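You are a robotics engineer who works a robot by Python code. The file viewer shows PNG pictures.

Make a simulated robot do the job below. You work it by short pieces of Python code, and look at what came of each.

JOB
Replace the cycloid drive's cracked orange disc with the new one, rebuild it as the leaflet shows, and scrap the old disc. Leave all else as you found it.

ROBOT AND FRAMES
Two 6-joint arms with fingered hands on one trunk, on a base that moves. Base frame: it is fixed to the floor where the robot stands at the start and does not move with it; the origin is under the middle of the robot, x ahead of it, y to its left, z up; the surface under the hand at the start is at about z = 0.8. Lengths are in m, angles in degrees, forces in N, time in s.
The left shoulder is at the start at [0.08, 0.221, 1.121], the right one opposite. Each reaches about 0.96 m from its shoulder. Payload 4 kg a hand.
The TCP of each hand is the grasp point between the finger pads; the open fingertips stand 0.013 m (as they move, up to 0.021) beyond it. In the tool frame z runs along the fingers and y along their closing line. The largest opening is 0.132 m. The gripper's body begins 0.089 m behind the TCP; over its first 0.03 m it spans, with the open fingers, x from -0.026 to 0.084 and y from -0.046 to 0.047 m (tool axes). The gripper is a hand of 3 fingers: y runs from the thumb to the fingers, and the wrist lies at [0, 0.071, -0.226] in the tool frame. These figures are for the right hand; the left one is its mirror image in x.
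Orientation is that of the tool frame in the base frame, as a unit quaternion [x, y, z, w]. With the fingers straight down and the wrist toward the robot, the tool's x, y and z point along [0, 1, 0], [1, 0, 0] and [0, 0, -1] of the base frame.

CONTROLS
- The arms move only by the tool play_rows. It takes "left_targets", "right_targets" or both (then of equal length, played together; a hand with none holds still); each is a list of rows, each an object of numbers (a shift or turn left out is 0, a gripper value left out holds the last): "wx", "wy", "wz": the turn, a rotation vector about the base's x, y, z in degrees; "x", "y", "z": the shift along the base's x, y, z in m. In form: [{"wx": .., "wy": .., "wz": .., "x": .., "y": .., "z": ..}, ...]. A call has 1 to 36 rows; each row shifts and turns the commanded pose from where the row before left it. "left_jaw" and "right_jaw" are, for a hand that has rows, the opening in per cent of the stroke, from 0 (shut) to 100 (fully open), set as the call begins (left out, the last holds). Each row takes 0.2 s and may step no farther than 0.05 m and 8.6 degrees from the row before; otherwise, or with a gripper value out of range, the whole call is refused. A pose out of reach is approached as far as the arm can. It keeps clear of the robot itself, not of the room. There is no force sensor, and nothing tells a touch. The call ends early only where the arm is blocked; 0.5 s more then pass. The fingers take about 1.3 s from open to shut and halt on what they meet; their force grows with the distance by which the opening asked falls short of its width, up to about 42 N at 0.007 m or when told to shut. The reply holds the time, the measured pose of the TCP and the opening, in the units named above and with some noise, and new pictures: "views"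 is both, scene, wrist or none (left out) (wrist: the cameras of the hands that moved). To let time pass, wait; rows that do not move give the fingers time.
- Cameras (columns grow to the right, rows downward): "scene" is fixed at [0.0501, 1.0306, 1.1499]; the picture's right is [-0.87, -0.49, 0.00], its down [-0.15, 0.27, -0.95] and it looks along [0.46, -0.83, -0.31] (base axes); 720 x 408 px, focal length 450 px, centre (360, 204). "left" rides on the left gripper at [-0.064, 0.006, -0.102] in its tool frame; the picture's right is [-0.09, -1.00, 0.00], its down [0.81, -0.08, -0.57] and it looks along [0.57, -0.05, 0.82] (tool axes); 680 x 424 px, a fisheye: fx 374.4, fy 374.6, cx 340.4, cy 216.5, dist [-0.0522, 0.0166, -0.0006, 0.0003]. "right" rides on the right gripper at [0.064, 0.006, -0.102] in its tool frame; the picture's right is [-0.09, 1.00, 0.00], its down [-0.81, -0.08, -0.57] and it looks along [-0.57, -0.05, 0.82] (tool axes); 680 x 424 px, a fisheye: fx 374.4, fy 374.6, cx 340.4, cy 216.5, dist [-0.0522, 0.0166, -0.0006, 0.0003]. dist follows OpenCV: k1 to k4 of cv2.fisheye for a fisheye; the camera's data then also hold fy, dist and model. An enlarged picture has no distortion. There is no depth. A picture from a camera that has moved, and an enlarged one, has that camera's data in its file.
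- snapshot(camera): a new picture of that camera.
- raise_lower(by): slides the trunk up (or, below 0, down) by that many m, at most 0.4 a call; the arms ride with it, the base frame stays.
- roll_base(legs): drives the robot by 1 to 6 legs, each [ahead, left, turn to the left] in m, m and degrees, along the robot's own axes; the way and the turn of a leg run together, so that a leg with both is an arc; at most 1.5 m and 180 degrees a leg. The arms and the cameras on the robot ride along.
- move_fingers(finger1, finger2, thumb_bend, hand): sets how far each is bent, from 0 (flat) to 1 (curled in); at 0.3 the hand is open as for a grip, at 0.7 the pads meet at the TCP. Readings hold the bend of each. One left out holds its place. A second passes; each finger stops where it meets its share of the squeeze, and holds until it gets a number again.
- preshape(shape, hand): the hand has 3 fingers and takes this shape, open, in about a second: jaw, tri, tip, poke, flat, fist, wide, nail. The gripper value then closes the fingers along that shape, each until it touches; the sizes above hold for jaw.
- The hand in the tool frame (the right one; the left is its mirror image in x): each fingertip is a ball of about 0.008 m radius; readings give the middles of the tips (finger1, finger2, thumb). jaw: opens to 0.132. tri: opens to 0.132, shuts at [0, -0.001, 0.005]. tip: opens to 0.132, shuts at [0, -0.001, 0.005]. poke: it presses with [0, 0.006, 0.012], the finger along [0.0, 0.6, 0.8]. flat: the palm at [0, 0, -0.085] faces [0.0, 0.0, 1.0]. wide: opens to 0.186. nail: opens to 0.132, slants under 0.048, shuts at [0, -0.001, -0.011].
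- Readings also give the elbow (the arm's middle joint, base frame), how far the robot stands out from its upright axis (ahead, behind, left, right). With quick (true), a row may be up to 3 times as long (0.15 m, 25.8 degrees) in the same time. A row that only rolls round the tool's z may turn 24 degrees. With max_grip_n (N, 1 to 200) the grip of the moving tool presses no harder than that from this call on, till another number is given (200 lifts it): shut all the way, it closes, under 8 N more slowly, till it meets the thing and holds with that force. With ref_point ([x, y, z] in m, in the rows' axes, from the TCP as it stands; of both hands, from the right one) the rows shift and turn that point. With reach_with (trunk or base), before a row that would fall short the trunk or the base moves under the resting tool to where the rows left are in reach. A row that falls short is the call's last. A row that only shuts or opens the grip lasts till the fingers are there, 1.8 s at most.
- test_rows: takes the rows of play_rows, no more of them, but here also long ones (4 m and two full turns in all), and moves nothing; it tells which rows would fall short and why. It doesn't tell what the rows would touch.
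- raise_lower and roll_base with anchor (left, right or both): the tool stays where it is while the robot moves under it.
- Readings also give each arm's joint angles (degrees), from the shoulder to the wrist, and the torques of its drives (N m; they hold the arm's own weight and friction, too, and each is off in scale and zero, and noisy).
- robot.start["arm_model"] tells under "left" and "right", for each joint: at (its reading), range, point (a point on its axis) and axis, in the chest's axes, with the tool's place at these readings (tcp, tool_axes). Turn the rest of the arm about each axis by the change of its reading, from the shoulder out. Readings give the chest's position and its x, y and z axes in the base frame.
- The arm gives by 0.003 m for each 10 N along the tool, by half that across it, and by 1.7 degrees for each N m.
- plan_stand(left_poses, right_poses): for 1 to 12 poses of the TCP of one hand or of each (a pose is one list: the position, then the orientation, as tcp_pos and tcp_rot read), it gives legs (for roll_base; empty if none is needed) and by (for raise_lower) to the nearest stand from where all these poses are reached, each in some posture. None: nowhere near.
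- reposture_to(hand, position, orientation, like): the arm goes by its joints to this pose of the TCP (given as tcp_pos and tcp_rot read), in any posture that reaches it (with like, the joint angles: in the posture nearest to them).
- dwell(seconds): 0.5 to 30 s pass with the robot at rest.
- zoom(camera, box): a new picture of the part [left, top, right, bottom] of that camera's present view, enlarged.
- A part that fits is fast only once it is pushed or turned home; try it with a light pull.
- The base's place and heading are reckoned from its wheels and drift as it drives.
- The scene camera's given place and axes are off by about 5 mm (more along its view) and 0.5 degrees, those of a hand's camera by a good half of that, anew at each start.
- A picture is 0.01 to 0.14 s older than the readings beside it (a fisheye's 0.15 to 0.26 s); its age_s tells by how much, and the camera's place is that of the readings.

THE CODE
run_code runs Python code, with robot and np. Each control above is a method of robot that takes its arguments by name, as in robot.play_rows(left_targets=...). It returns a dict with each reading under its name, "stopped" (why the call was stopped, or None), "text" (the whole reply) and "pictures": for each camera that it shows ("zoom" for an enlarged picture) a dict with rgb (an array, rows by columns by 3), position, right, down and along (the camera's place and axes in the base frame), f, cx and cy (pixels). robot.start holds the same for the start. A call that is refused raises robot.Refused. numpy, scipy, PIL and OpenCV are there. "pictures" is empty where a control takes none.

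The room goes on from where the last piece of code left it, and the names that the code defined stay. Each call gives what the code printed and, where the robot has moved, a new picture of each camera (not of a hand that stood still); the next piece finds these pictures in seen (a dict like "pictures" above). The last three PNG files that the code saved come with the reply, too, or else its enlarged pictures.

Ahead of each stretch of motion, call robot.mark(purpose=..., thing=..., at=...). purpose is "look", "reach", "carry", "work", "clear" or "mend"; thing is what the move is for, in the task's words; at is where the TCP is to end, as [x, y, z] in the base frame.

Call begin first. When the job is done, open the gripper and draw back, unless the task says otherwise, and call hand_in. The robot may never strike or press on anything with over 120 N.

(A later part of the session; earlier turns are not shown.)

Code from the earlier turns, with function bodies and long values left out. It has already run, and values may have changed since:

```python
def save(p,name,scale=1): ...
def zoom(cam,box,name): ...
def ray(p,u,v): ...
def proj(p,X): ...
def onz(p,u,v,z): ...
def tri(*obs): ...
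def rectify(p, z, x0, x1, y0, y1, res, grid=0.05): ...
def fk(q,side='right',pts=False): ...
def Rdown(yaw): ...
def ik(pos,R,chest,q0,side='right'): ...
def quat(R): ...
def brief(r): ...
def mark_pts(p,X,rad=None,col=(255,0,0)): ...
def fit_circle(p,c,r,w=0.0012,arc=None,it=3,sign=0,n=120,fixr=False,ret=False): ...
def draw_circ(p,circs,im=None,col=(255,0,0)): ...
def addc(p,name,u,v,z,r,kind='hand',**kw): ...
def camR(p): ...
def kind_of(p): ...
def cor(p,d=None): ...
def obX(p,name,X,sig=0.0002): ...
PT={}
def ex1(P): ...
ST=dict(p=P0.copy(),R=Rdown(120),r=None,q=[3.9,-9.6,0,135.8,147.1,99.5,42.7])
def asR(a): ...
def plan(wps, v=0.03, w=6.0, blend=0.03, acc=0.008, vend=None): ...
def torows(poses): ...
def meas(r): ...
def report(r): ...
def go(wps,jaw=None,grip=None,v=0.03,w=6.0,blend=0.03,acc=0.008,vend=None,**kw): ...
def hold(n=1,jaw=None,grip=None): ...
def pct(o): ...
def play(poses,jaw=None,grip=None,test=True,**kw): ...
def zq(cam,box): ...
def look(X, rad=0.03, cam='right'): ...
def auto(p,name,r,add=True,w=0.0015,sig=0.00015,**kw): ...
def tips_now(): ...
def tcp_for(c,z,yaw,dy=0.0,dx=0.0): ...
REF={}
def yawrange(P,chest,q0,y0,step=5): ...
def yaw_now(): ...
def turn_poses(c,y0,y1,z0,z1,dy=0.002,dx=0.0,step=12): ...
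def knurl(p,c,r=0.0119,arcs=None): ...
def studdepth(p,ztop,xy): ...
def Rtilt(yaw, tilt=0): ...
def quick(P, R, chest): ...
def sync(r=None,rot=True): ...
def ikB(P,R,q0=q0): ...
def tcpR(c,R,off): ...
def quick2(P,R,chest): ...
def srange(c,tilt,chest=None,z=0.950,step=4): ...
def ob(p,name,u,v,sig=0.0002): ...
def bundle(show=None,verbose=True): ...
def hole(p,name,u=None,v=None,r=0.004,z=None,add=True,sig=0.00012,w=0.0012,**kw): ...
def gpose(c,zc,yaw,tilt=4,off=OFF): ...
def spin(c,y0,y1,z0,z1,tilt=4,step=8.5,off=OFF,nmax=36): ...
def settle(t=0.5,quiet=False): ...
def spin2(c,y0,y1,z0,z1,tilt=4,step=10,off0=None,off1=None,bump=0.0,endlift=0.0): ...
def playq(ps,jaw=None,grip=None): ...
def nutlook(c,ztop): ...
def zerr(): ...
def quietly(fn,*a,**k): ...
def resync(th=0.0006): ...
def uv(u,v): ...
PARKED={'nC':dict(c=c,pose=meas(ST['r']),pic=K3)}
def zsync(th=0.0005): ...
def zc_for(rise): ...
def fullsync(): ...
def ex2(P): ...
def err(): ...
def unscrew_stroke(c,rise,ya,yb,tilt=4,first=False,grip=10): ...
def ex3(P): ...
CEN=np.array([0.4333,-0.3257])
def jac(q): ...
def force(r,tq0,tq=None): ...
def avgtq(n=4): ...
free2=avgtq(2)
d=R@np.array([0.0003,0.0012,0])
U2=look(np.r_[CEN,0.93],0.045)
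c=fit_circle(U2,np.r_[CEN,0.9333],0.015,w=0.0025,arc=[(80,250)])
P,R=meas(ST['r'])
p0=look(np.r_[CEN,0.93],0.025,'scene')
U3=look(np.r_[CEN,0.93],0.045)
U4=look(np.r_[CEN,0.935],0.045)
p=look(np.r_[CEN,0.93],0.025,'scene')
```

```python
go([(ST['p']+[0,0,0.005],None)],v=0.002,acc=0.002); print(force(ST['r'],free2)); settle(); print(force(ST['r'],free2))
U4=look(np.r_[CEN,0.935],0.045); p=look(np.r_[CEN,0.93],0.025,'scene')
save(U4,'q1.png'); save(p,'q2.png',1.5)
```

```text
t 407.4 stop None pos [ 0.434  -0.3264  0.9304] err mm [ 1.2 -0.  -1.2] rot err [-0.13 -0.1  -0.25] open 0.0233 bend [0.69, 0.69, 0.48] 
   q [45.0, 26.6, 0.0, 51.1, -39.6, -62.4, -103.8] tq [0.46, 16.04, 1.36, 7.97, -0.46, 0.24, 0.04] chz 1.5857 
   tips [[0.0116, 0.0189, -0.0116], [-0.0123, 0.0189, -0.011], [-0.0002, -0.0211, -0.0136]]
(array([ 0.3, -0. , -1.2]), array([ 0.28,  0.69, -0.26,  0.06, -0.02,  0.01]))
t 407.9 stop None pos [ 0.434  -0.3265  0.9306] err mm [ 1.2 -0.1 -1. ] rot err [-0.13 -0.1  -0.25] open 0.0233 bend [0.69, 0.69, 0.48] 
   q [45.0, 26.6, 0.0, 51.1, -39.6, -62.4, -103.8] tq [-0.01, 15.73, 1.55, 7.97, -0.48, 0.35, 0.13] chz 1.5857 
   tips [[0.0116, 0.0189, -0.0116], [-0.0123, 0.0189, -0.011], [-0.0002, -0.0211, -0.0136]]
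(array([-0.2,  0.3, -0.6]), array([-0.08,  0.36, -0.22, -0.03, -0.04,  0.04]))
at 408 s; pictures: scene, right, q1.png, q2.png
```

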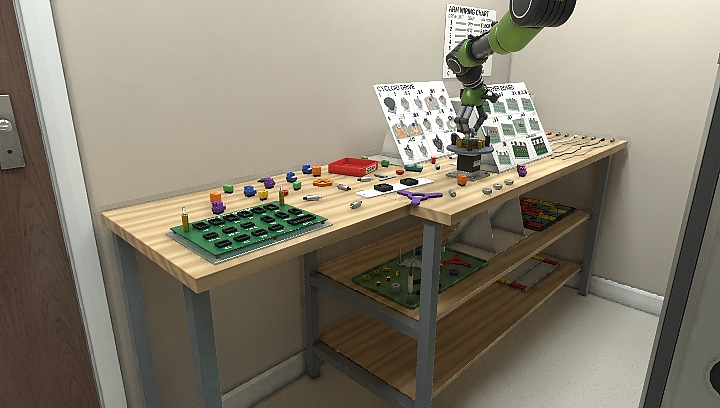

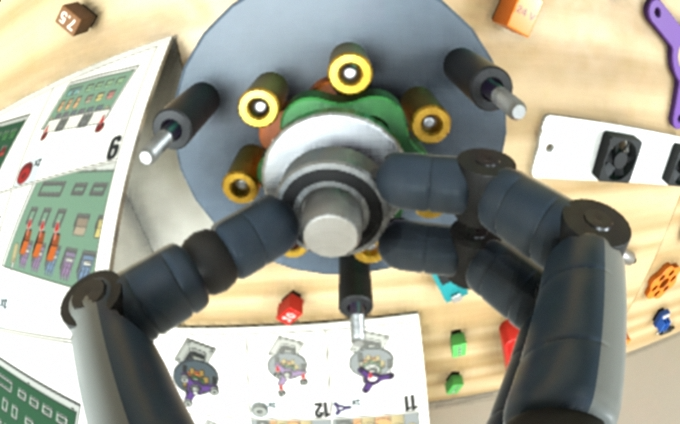

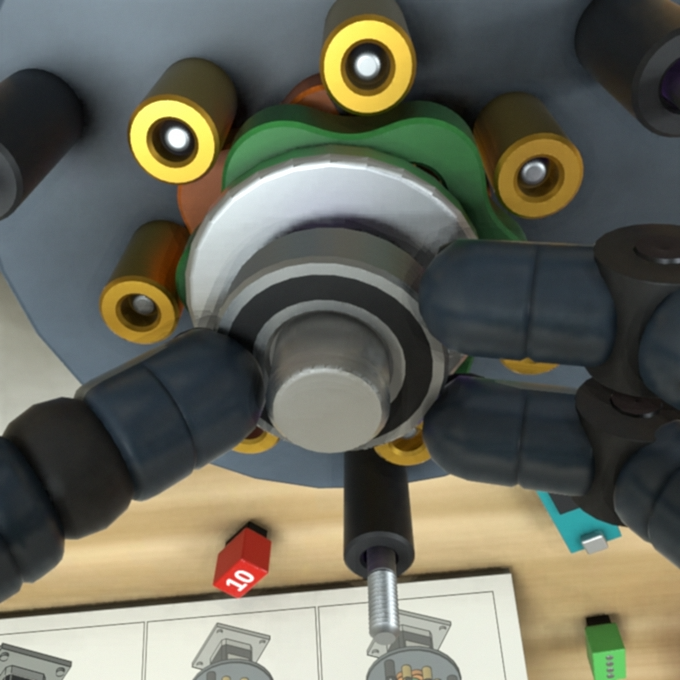

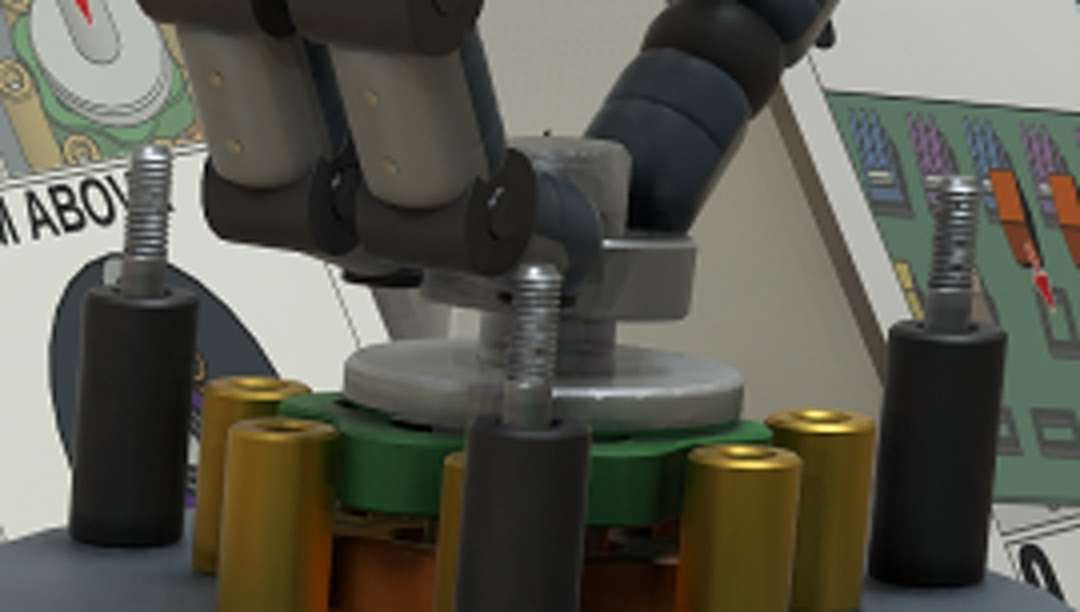

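```python
p=robot.snapshot(camera='right')['pictures']['right']; save(p,'a.png',1.5)
q=look(np.array([CEN[0],CEN[1],0.93]),0.045); save(q,'b.png')
s=look(np.array([CEN[0],CEN[1],0.92]),0.12,'scene'); save(s,'c.png')
```

```text
at 408 s; pictures: a.png, b.png, c.png
```

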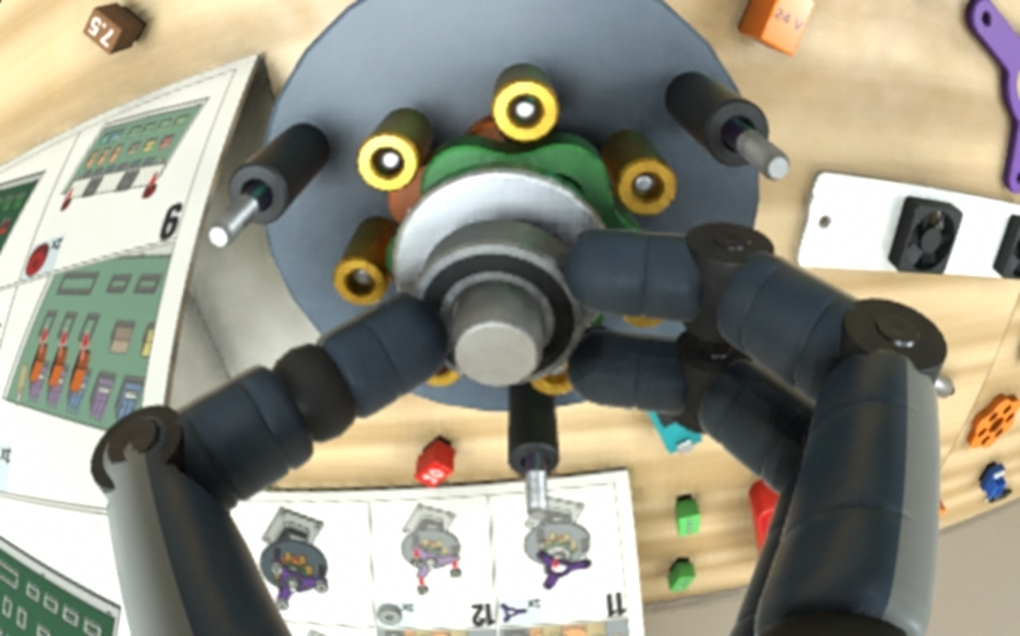

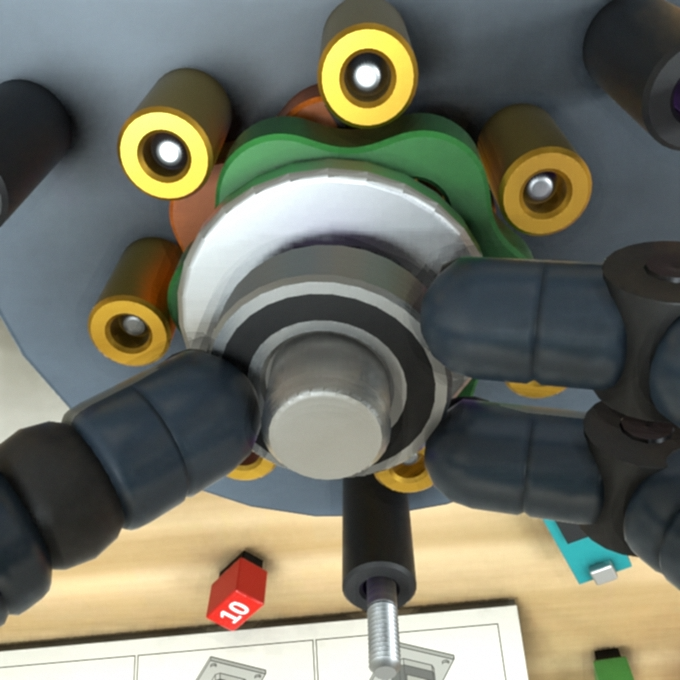

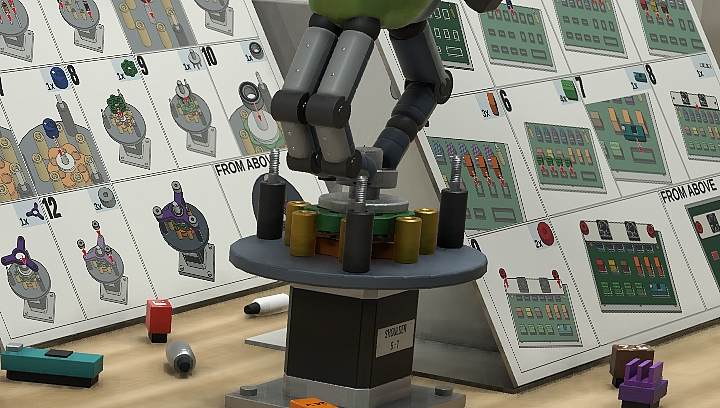

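```python
s=look(np.array([CEN[0],CEN[1],0.93]),0.04,'scene'); save(s,'c.png',1.5)
print(tips_now())
print(force(ST['r'],free2,avgtq(3)))
```

```text
[[ 0.4285 -0.305   0.9421]
 [ 0.4513 -0.3121  0.9416]
 [ 0.4279 -0.3467  0.9442]]
(array([-0. ,  0.5, -0.1]), array([-0.04,  0.4 , -0.23, -0.  , -0.01, -0.  ]))
at 409 s; pictures: scene, c.png
```

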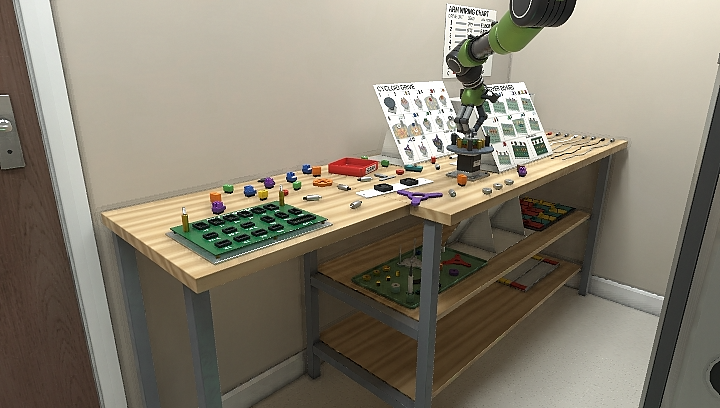

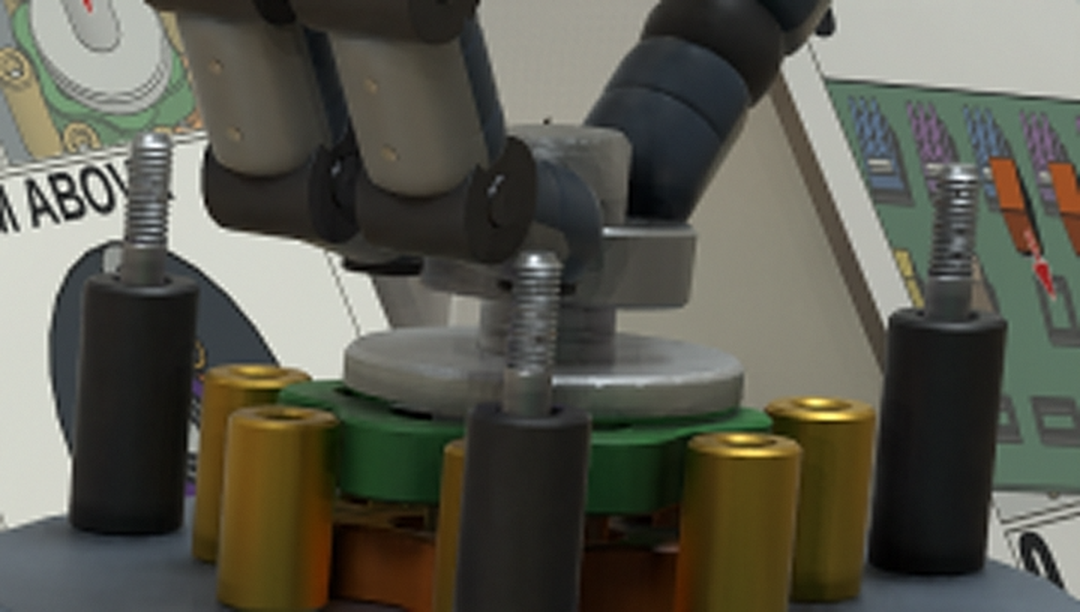

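```python
robot.mark(purpose='carry',thing='bearing',at=[0.395,0.015,0.805])
P=ST['p'].copy()
r=go([(P+[0,0,0.012],None)],v=0.004,acc=0.002)
settle(quiet=True); print(force(ST['r'],free2))
q=look(np.array([CEN[0],CEN[1],0.94]),0.045); save(q,'b.png')
s=look(np.array([CEN[0],CEN[1],0.935]),0.04,'scene'); save(s,'c.png',1.5)
```

```text
t 410.7 stop None pos [ 0.4333 -0.3265  0.9422] err mm [ 0.5 -0.1 -1.4] rot err [-0.03 -0.23 -0.25] open 0.0236 bend [0.69, 0.69, 0.48] 
   q [45.0, 25.7, 0.0, 54.6, -38.8, -64.4, -105.6] tq [-0.17, 14.62, 1.66, 7.92, -0.39, 0.26, 0.01] chz 1.5857 
   tips [[0.0116, 0.0189, -0.0116], [-0.0118, 0.0199, -0.0106], [0.0002, -0.02, -0.0133]]
(array([-0.1,  0.5, -0.3]), array([ 0.05,  0.54, -0.27,  0.02,  0.01, -0.02]))
at 411 s; pictures: scene, right, b.png, c.png
```

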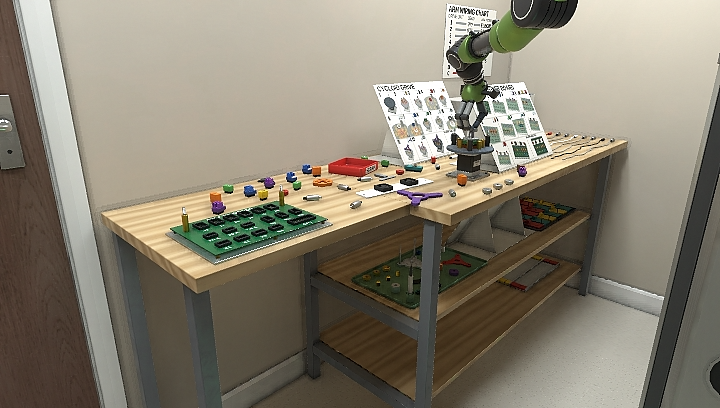

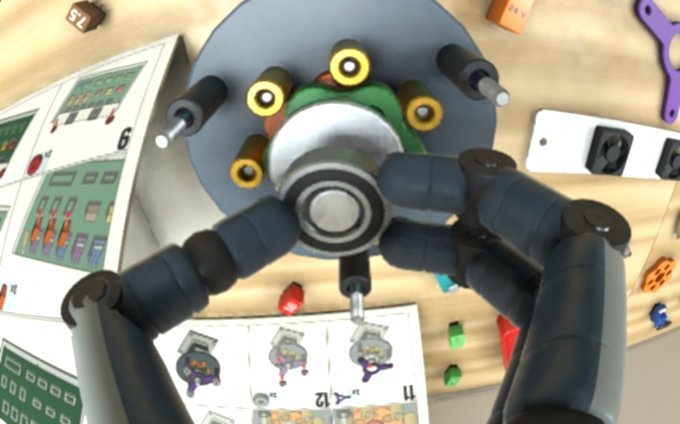

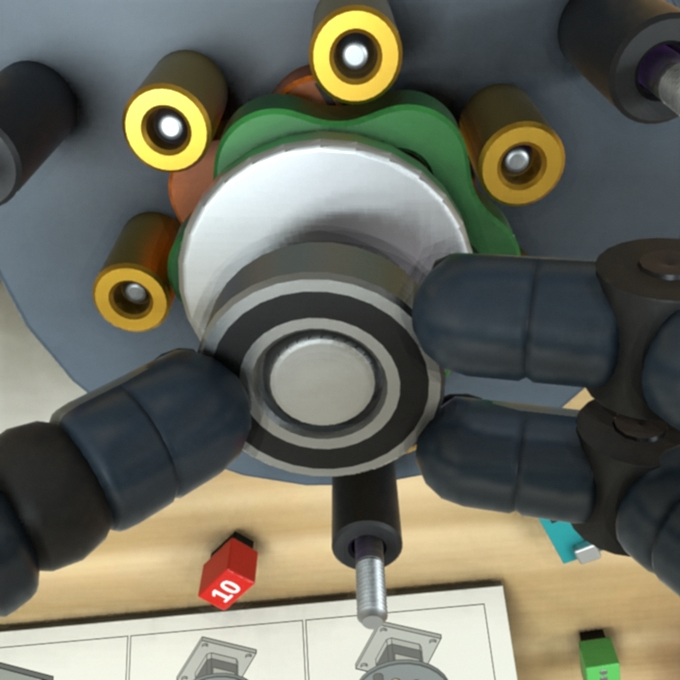

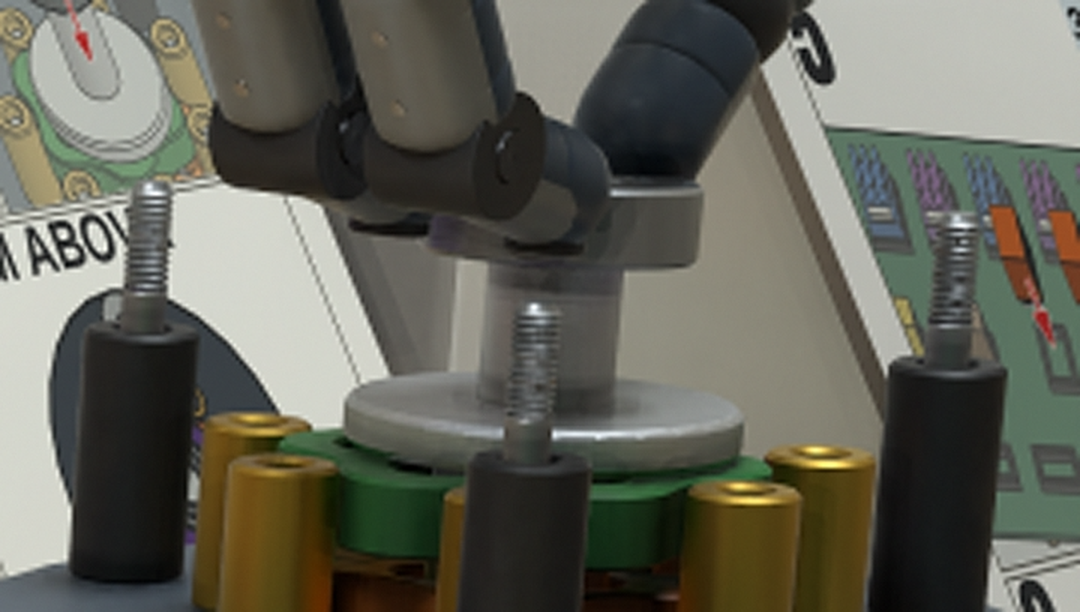

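```python
P=ST['p'].copy()
r=go([(P+[0,0,0.022],None)],v=0.005,acc=0.002)
settle(quiet=True); print(force(ST['r'],free2))
q=look(meas(ST['r'])[0]+[0,0,-0.005],0.045); save(q,'b.png')
s=look(np.array([CEN[0],CEN[1],0.95]),0.04,'scene'); save(s,'c.png',1.5)
```

```text
t 412.9 stop None pos [ 0.4325 -0.3254  0.9636] err mm [-0.3  1.  -2. ] rot err [-0.13 -0.1  -0.25] open 0.0236 bend [0.69, 0.69, 0.48] 
   q [44.9, 24.6, 0.0, 60.0, -37.6, -67.9, -108.6] tq [0.49, 14.87, 1.48, 8.16, -0.38, 0.31, 0.08] chz 1.5857 
   tips [[0.0116, 0.0189, -0.0116], [-0.0118, 0.0199, -0.0106], [0.0002, -0.02, -0.0133]]
(array([-0.1,  0.3, -0. ]), array([-0.12,  0.26, -0.18, -0.03, -0.02,  0.02]))
at 413 s; pictures: scene, right, b.png, c.png
```

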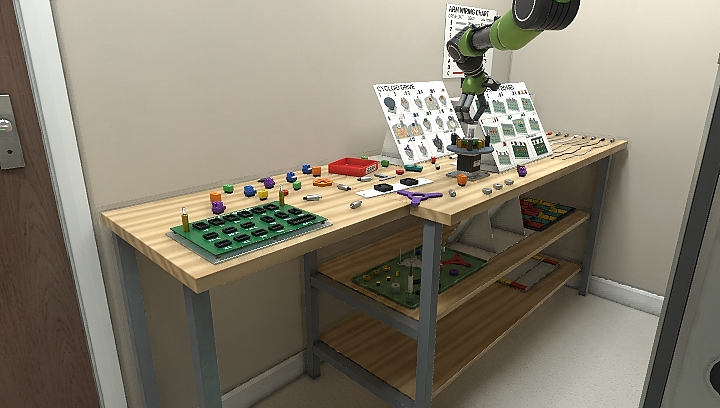

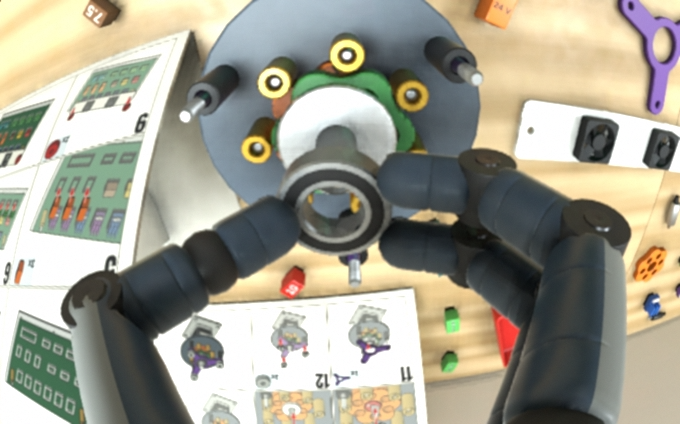

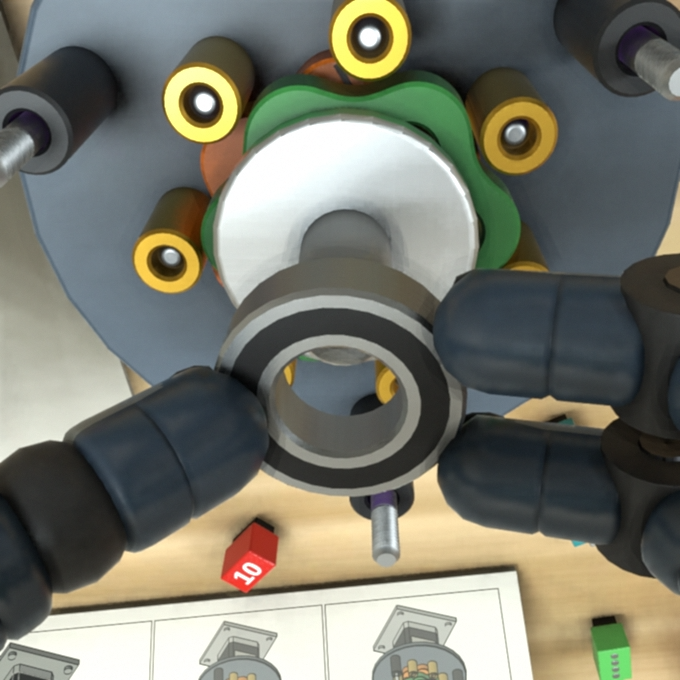

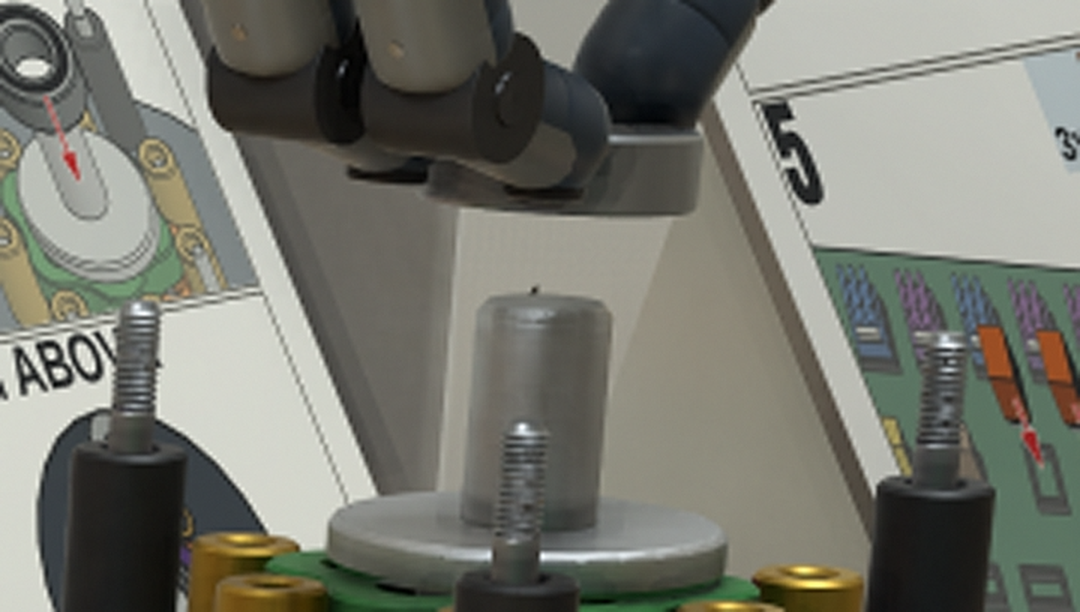

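```python
REF['bearing_held']=dict(pose=meas(ST['r']),pic=q)
robot.mark(purpose='carry',thing='bearing',at=[0.395,0.012,0.804])
r=go([((0.428,-0.27,0.975),None),((0.41,-0.15,0.955),None),((0.395,0.012,0.86),None),((0.395,0.012,0.812),None)],v=0.025,acc=0.005,vend=0.004,blend=0.04)
settle(quiet=True); brief(ST['r'])
q=look(meas(ST['r'])[0]+[0,0,-0.005],0.045); save(q,'b.png')
s=look(np.array([0.395,0.012,0.82]),0.035,'scene'); save(s,'c.png',1.5)
```

```text
t 418.7 stop None pos [0.3956 0.0115 0.8121] err mm [ 0.6 -0.5  0.1] rot err [-0.13 -0.1  -0.25] open 0.0236 bend [0.69, 0.69, 0.48] 
   q [6.1, 0.1, 0.0, 66.2, -40.2, -78.4, -66.3] tq [0.34, 6.3, 1.38, 6.48, -0.5, 0.02, 0.06] chz 1.5854 
   tips [[0.0116, 0.0189, -0.0116], [-0.0118, 0.0199, -0.0106], [0.0002, -0.02, -0.0133]]
t 419.2 stopped None pos [0.3957, 0.0114, 0.8122] yaw 72.8 z [ 0.002 -0.002 -1.   ] open 0.0236 bend [0.69, 0.69, 0.48] 
   q [6.1, 0.1, 0.0, 66.2, -40.2, -78.4, -66.3] tq [0.15, 5.85, 1.48, 6.7, -0.45, 0.01, 0.09] chest [0.0037, 0.3388, 1.5854] 
   tips [[0.0116, 0.0189, -0.0116], [-0.0118, 0.0199, -0.0106], [0.0002, -0.02, -0.0133]]
at 419 s; pictures: scene, right, b.png, c.png
```

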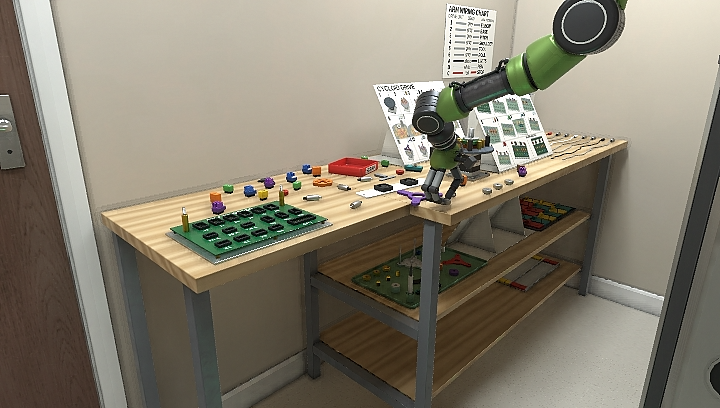

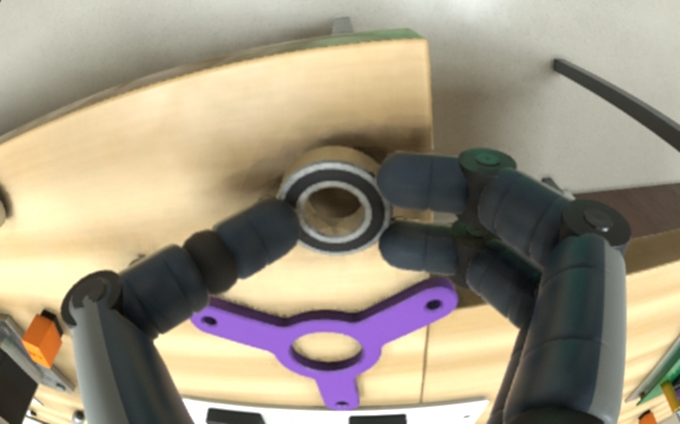

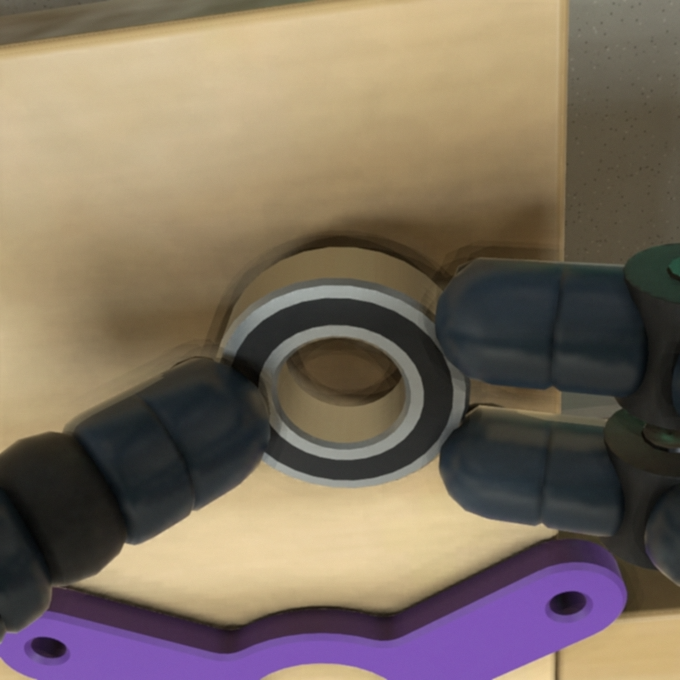

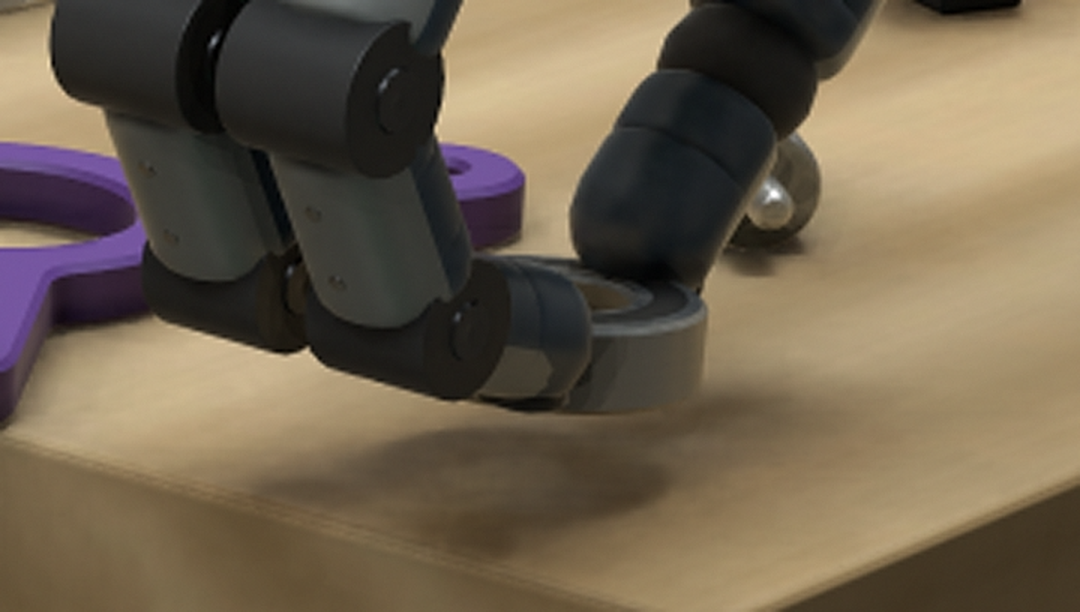

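```python
P=ST['p'].copy()
r=go([((P[0],P[1],0.8038),None)],v=0.003,acc=0.002)
PARKED['bearing']=dict(pose=meas(r))
robot.mark(purpose='clear',thing='bearing',at=[0.395,0.012,0.83])
hold(2,jaw=pct(0.044))
settle(quiet=True)
q=look(meas(ST['r'])[0]+[0,0,-0.0],0.045); save(q,'b.png'); PARKED['bearing']['pic']=q
s=look(np.array([0.395,0.012,0.82]),0.035,'scene'); save(s,'c.png',1.5)
```

```text
t 420.1 stop None pos [0.3953 0.0106 0.8025] err mm [ 0.3 -1.4 -1.3] rot err [-0.13 -0.1  -0.25] open 0.0236 bend [0.69, 0.69, 0.48] 
   q [6.2, 1.0, 0.0, 63.5, -40.5, -77.0, -65.3] tq [0.29, 6.88, 1.6, 6.39, -0.55, 0.03, 0.08] chz 1.5854 
   tips [[0.0116, 0.0189, -0.0116], [-0.0118, 0.0199, -0.0106], [0.0002, -0.02, -0.0133]]
t 421.5 stop None pos [0.3954 0.0108 0.8022] err mm [ 0.4 -1.2 -1.6] rot err [-0.13 -0.1  -0.25] open 0.0438 bend [0.6, 0.6, 0.48] 
   q [6.2, 1.0, 0.0, 63.4, -40.5, -76.9, -65.1] tq [0.03, 5.87, 1.62, 6.4, -0.4, -0.06, 0.14] chz 1.5854 
   tips [[0.0124, 0.0313, -0.0103], [-0.012, 0.0295, -0.0101], [0.0001, -0.031, -0.0117]]
at 422 s; pictures: scene, right, b.png, c.png
```

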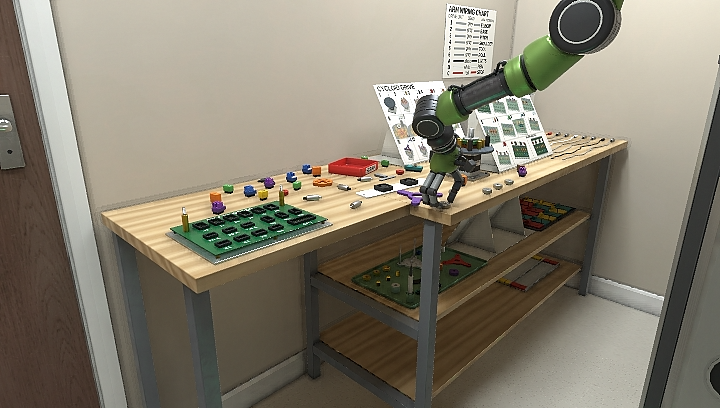

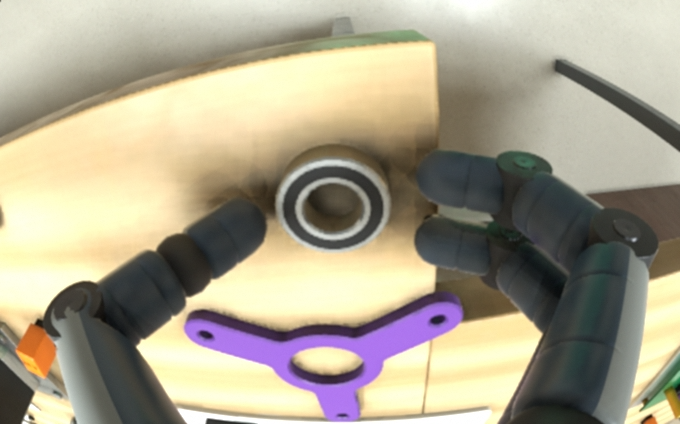

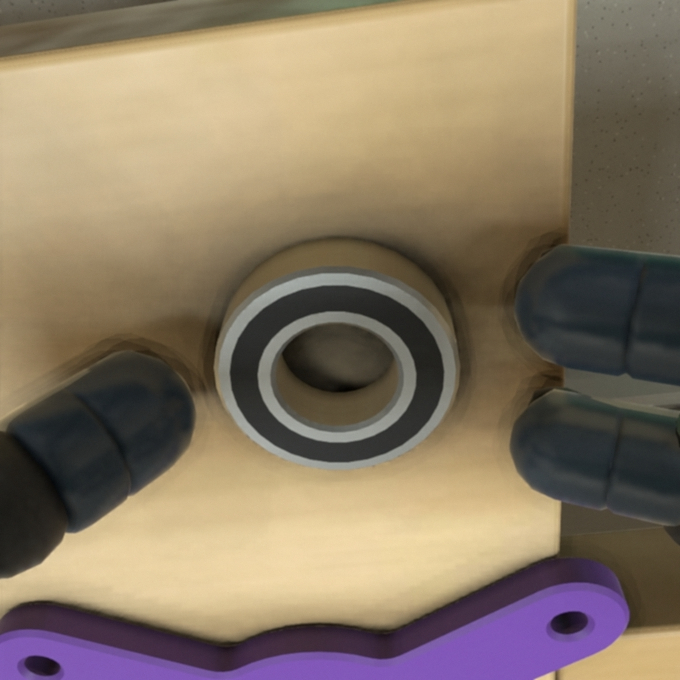

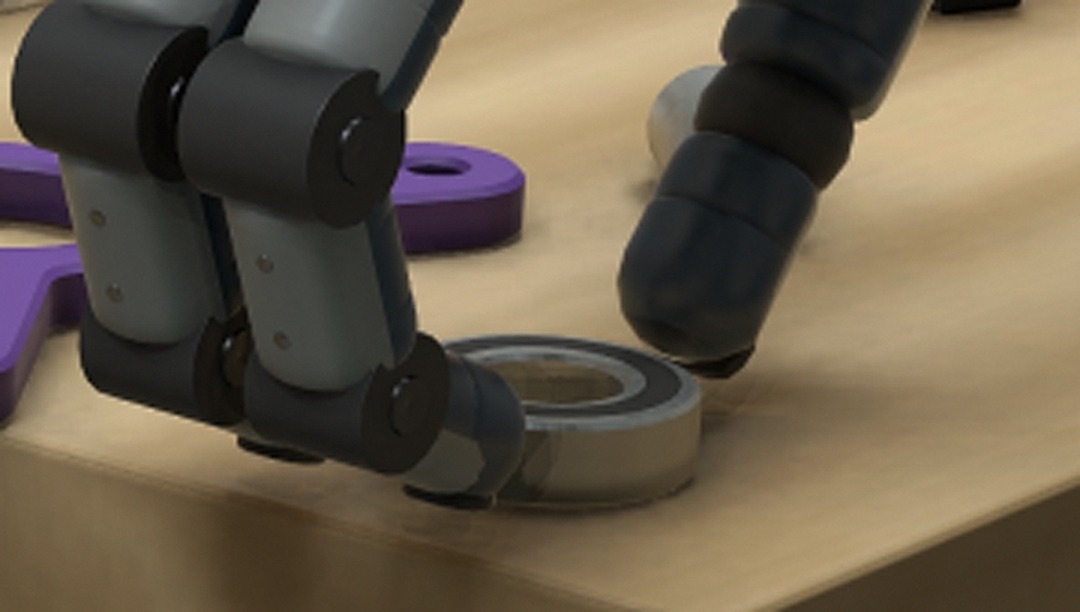

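```python
c,rr,inl=fit_circle(q,[0.3953,0.012,0.8118],0.0165,w=0.003); print('bearing',c,rr,inl)
c,rr,inl=fit_circle(q,[c[0],c[1],0.8118],0.0143,w=0.0012); print('bearing seal',c,rr,inl); PARKED['bearing']['c']=c
r=go([((0.397,0.005,0.85),None)],v=0.02,acc=0.005)
robot.mark(purpose='reach',thing='output flange',at=[0.4325,-0.328,0.938])
r=robot.preshape(shape='jaw',hand='right'); brief(r)
r=go([((0.405,-0.08,0.95),78),((0.425,-0.24,1.0),86),((0.4325,-0.328,0.998),90),((0.4325,-0.328,0.975),90)],jaw=pct(0.036),v=0.035,acc=0.008,vend=0.004,blend=0.04)
settle()
q=look(np.array([CEN[0],CEN[1],0.925]),0.048); save(q,'b.png',1.4)
s=look(np.array([CEN[0],CEN[1],0.935]),0.04,'scene'); save(s,'c.png',1.5)
```

```text
bearing [0.3939 0.0105 0.8118] 0.014996546620391757 1.0
bearing seal [0.3939 0.0105 0.8118] 0.0149960791568257 1.0
t 423.6 stop None pos [0.3953 0.0044 0.8495] err mm [-1.7 -0.6 -0.5] rot err [-0.13 -0.1  -0.25] open 0.0433 bend [0.6, 0.6, 0.48] 
   q [7.4, -2.5, 0.0, 76.0, -39.8, -83.1, -71.9] tq [0.28, 5.89, 1.4, 7.08, -0.47, 0.01, 0.04] chz 1.5854 
   tips [[0.0124, 0.0313, -0.0103], [-0.012, 0.0295, -0.0101], [-0.0006, -0.031, -0.0115]]
t 424.5 stopped None pos [0.3958, 0.0043, 0.8496] yaw 72.8 z [ 0.002 -0.002 -1.   ] open 0.1287 bend [0.32, 0.31, 0.31] 
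   q [7.4, -2.5, 0.0, 75.9, -39.8, -83.1, -71.9] tq [-0.15, 5.02, 1.84, 7.27, -0.45, -0.03, 0.12] chest [0.0036, 0.3388, 1.5854] 
   tips [[0.0119, 0.0715, 0.0049], [-0.0117, 0.0724, 0.0065], [-0.0004, -0.0738, 0.0042]]
t 429.2 stop None pos [ 0.4314 -0.3285  0.9747] err mm [-1.1 -0.5 -0.3] rot err [ 0.11 -0.11 -0.11] open 0.0368 bend [0.59, 0.59, 0.59] 
   q [46.6, 21.5, 0.0, 66.6, -30.1, -60.5, -128.1] tq [-0.24, 13.71, 1.54, 8.62, -0.27, 0.42, 0.03] chz 1.5848 
   tips [[0.0114, 0.0269, 0.0057], [-0.0115, 0.0258, 0.0049], [-0.0008, -0.027, 0.0049]]
t 429.7 stop None pos [ 0.4313 -0.3283  0.9748] err mm [-1.2 -0.3 -0.2] rot err [ 0.11 -0.11 -0.11] open 0.0368 bend [0.59, 0.59, 0.59] 
   q [46.6, 21.4, 0.0, 66.7, -30.1, -60.5, -128.1] tq [-0.2, 14.21, 1.4, 8.06, -0.34, 0.49, 0.08] chz 1.5848 
   tips [[0.0114, 0.0269, 0.0057], [-0.0115, 0.0258, 0.0049], [-0.0008, -0.027, 0.0049]]
at 430 s; pictures: scene, right, b.png, c.png
```

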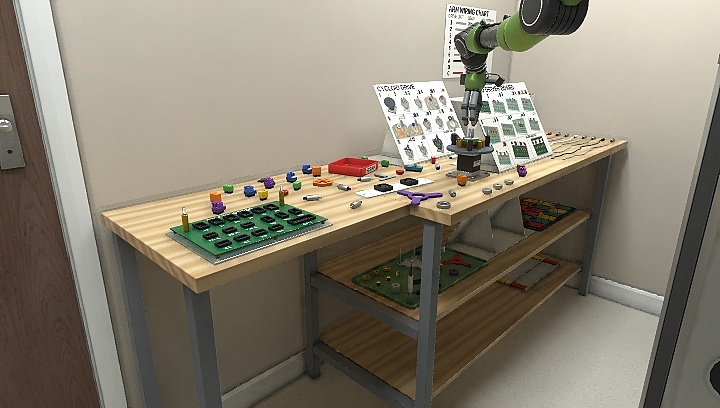

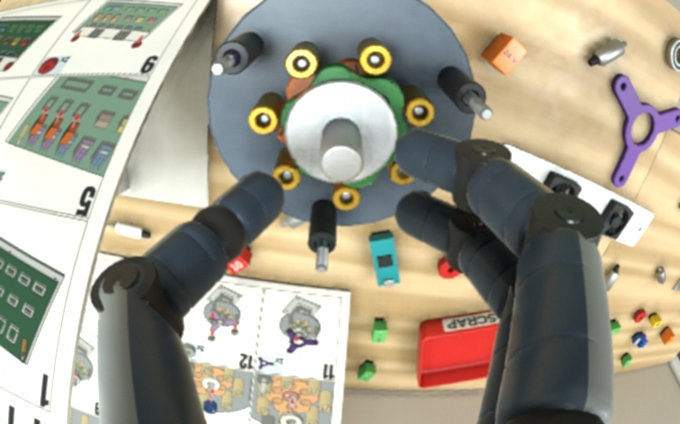

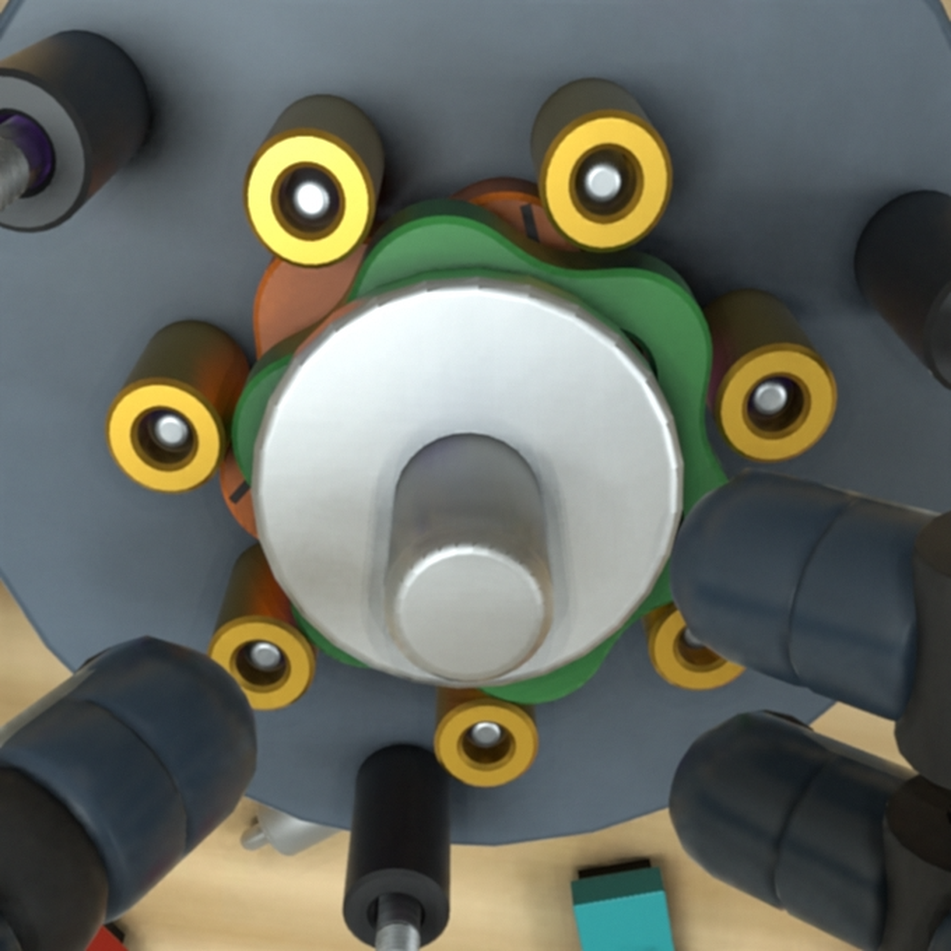

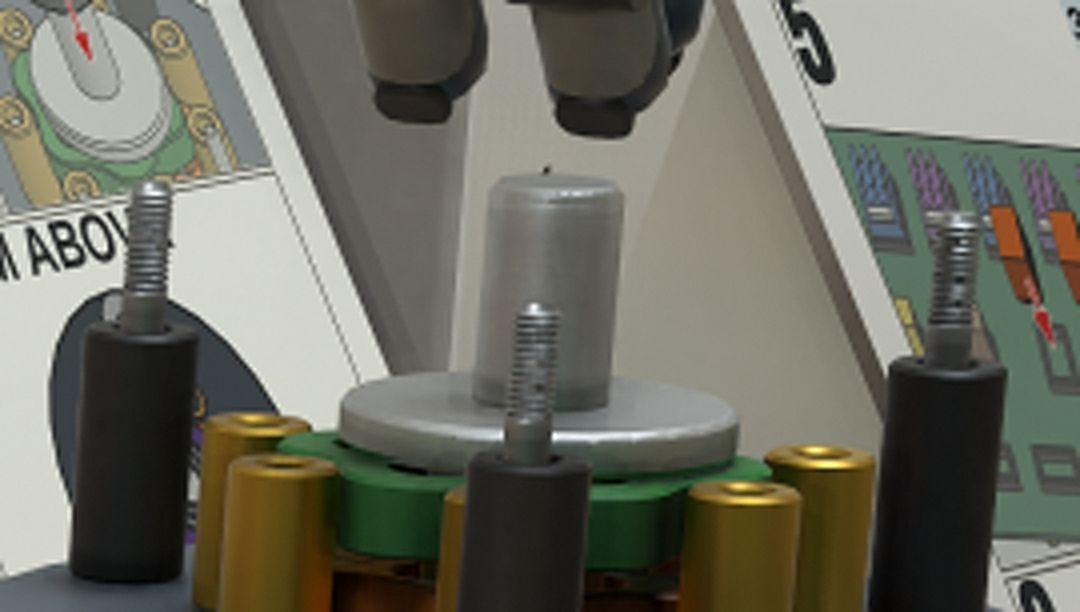

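```python
qF=q
cs=[]
for i in range(7):
    c0=np.array(PT['r%d'%i]); 
    c,rr,inl=fit_circle(q,[c0[0],c0[1],0.9172],0.0061,w=0.0008)
    print(i,c0.round(4),((c-c0)*1e3).round(1),round(rr*1e3,2),round(inl,2)); cs.append((c,rr))
c,rr,inl=fit_circle(q,[0.432,-0.3257,0.9233],0.0240,w=0.002); print('rim',c,rr,inl); cs.append((c,rr))
c,rr,inl=fit_circle(q,[0.432,-0.3257,0.9508],0.0072,w=0.002); print('top',c,rr,inl); cs.append((c,rr))
im=draw_circ(q,cs); save(im,'a.png',1.4)
im=rectify(q,0.9167,CEN[0]-0.048,CEN[0]+0.048,CEN[1]-0.048,CEN[1]+0.048,0.0001,grid=0.01); save(im,'b.png')
```

```text
0 [ 0.4005 -0.3401  0.9172] [-1.3  0.   0. ] 6.31 1.0
1 [ 0.4016 -0.309   0.9172] [-1.2  0.2 -0. ] 6.3 1.0
2 [ 0.4268 -0.2904  0.9172] [-0.9  0.2  0. ] 6.31 0.85
3 [ 0.4566 -0.2985  0.9171] [-0.3  0.3  0.1] 6.4 0.91
4 [ 0.4689 -0.3271  0.9172] [-0.1 -0.2  0. ] 6.34 0.93
5 [ 0.4543 -0.3545  0.9172] [-0.5 -0.6  0. ] 6.31 0.98
6 [ 0.4242 -0.3604  0.9172] [-1.2 -0.3  0. ] 6.31 1.0
rim [ 0.432  -0.3264  0.9233] 0.02416193390473351 0.7083333333333334
top [ 0.4323 -0.3265  0.9508] 0.007721673860207238 0.6916666666666667
at 430 s; pictures: a.png, b.png
```

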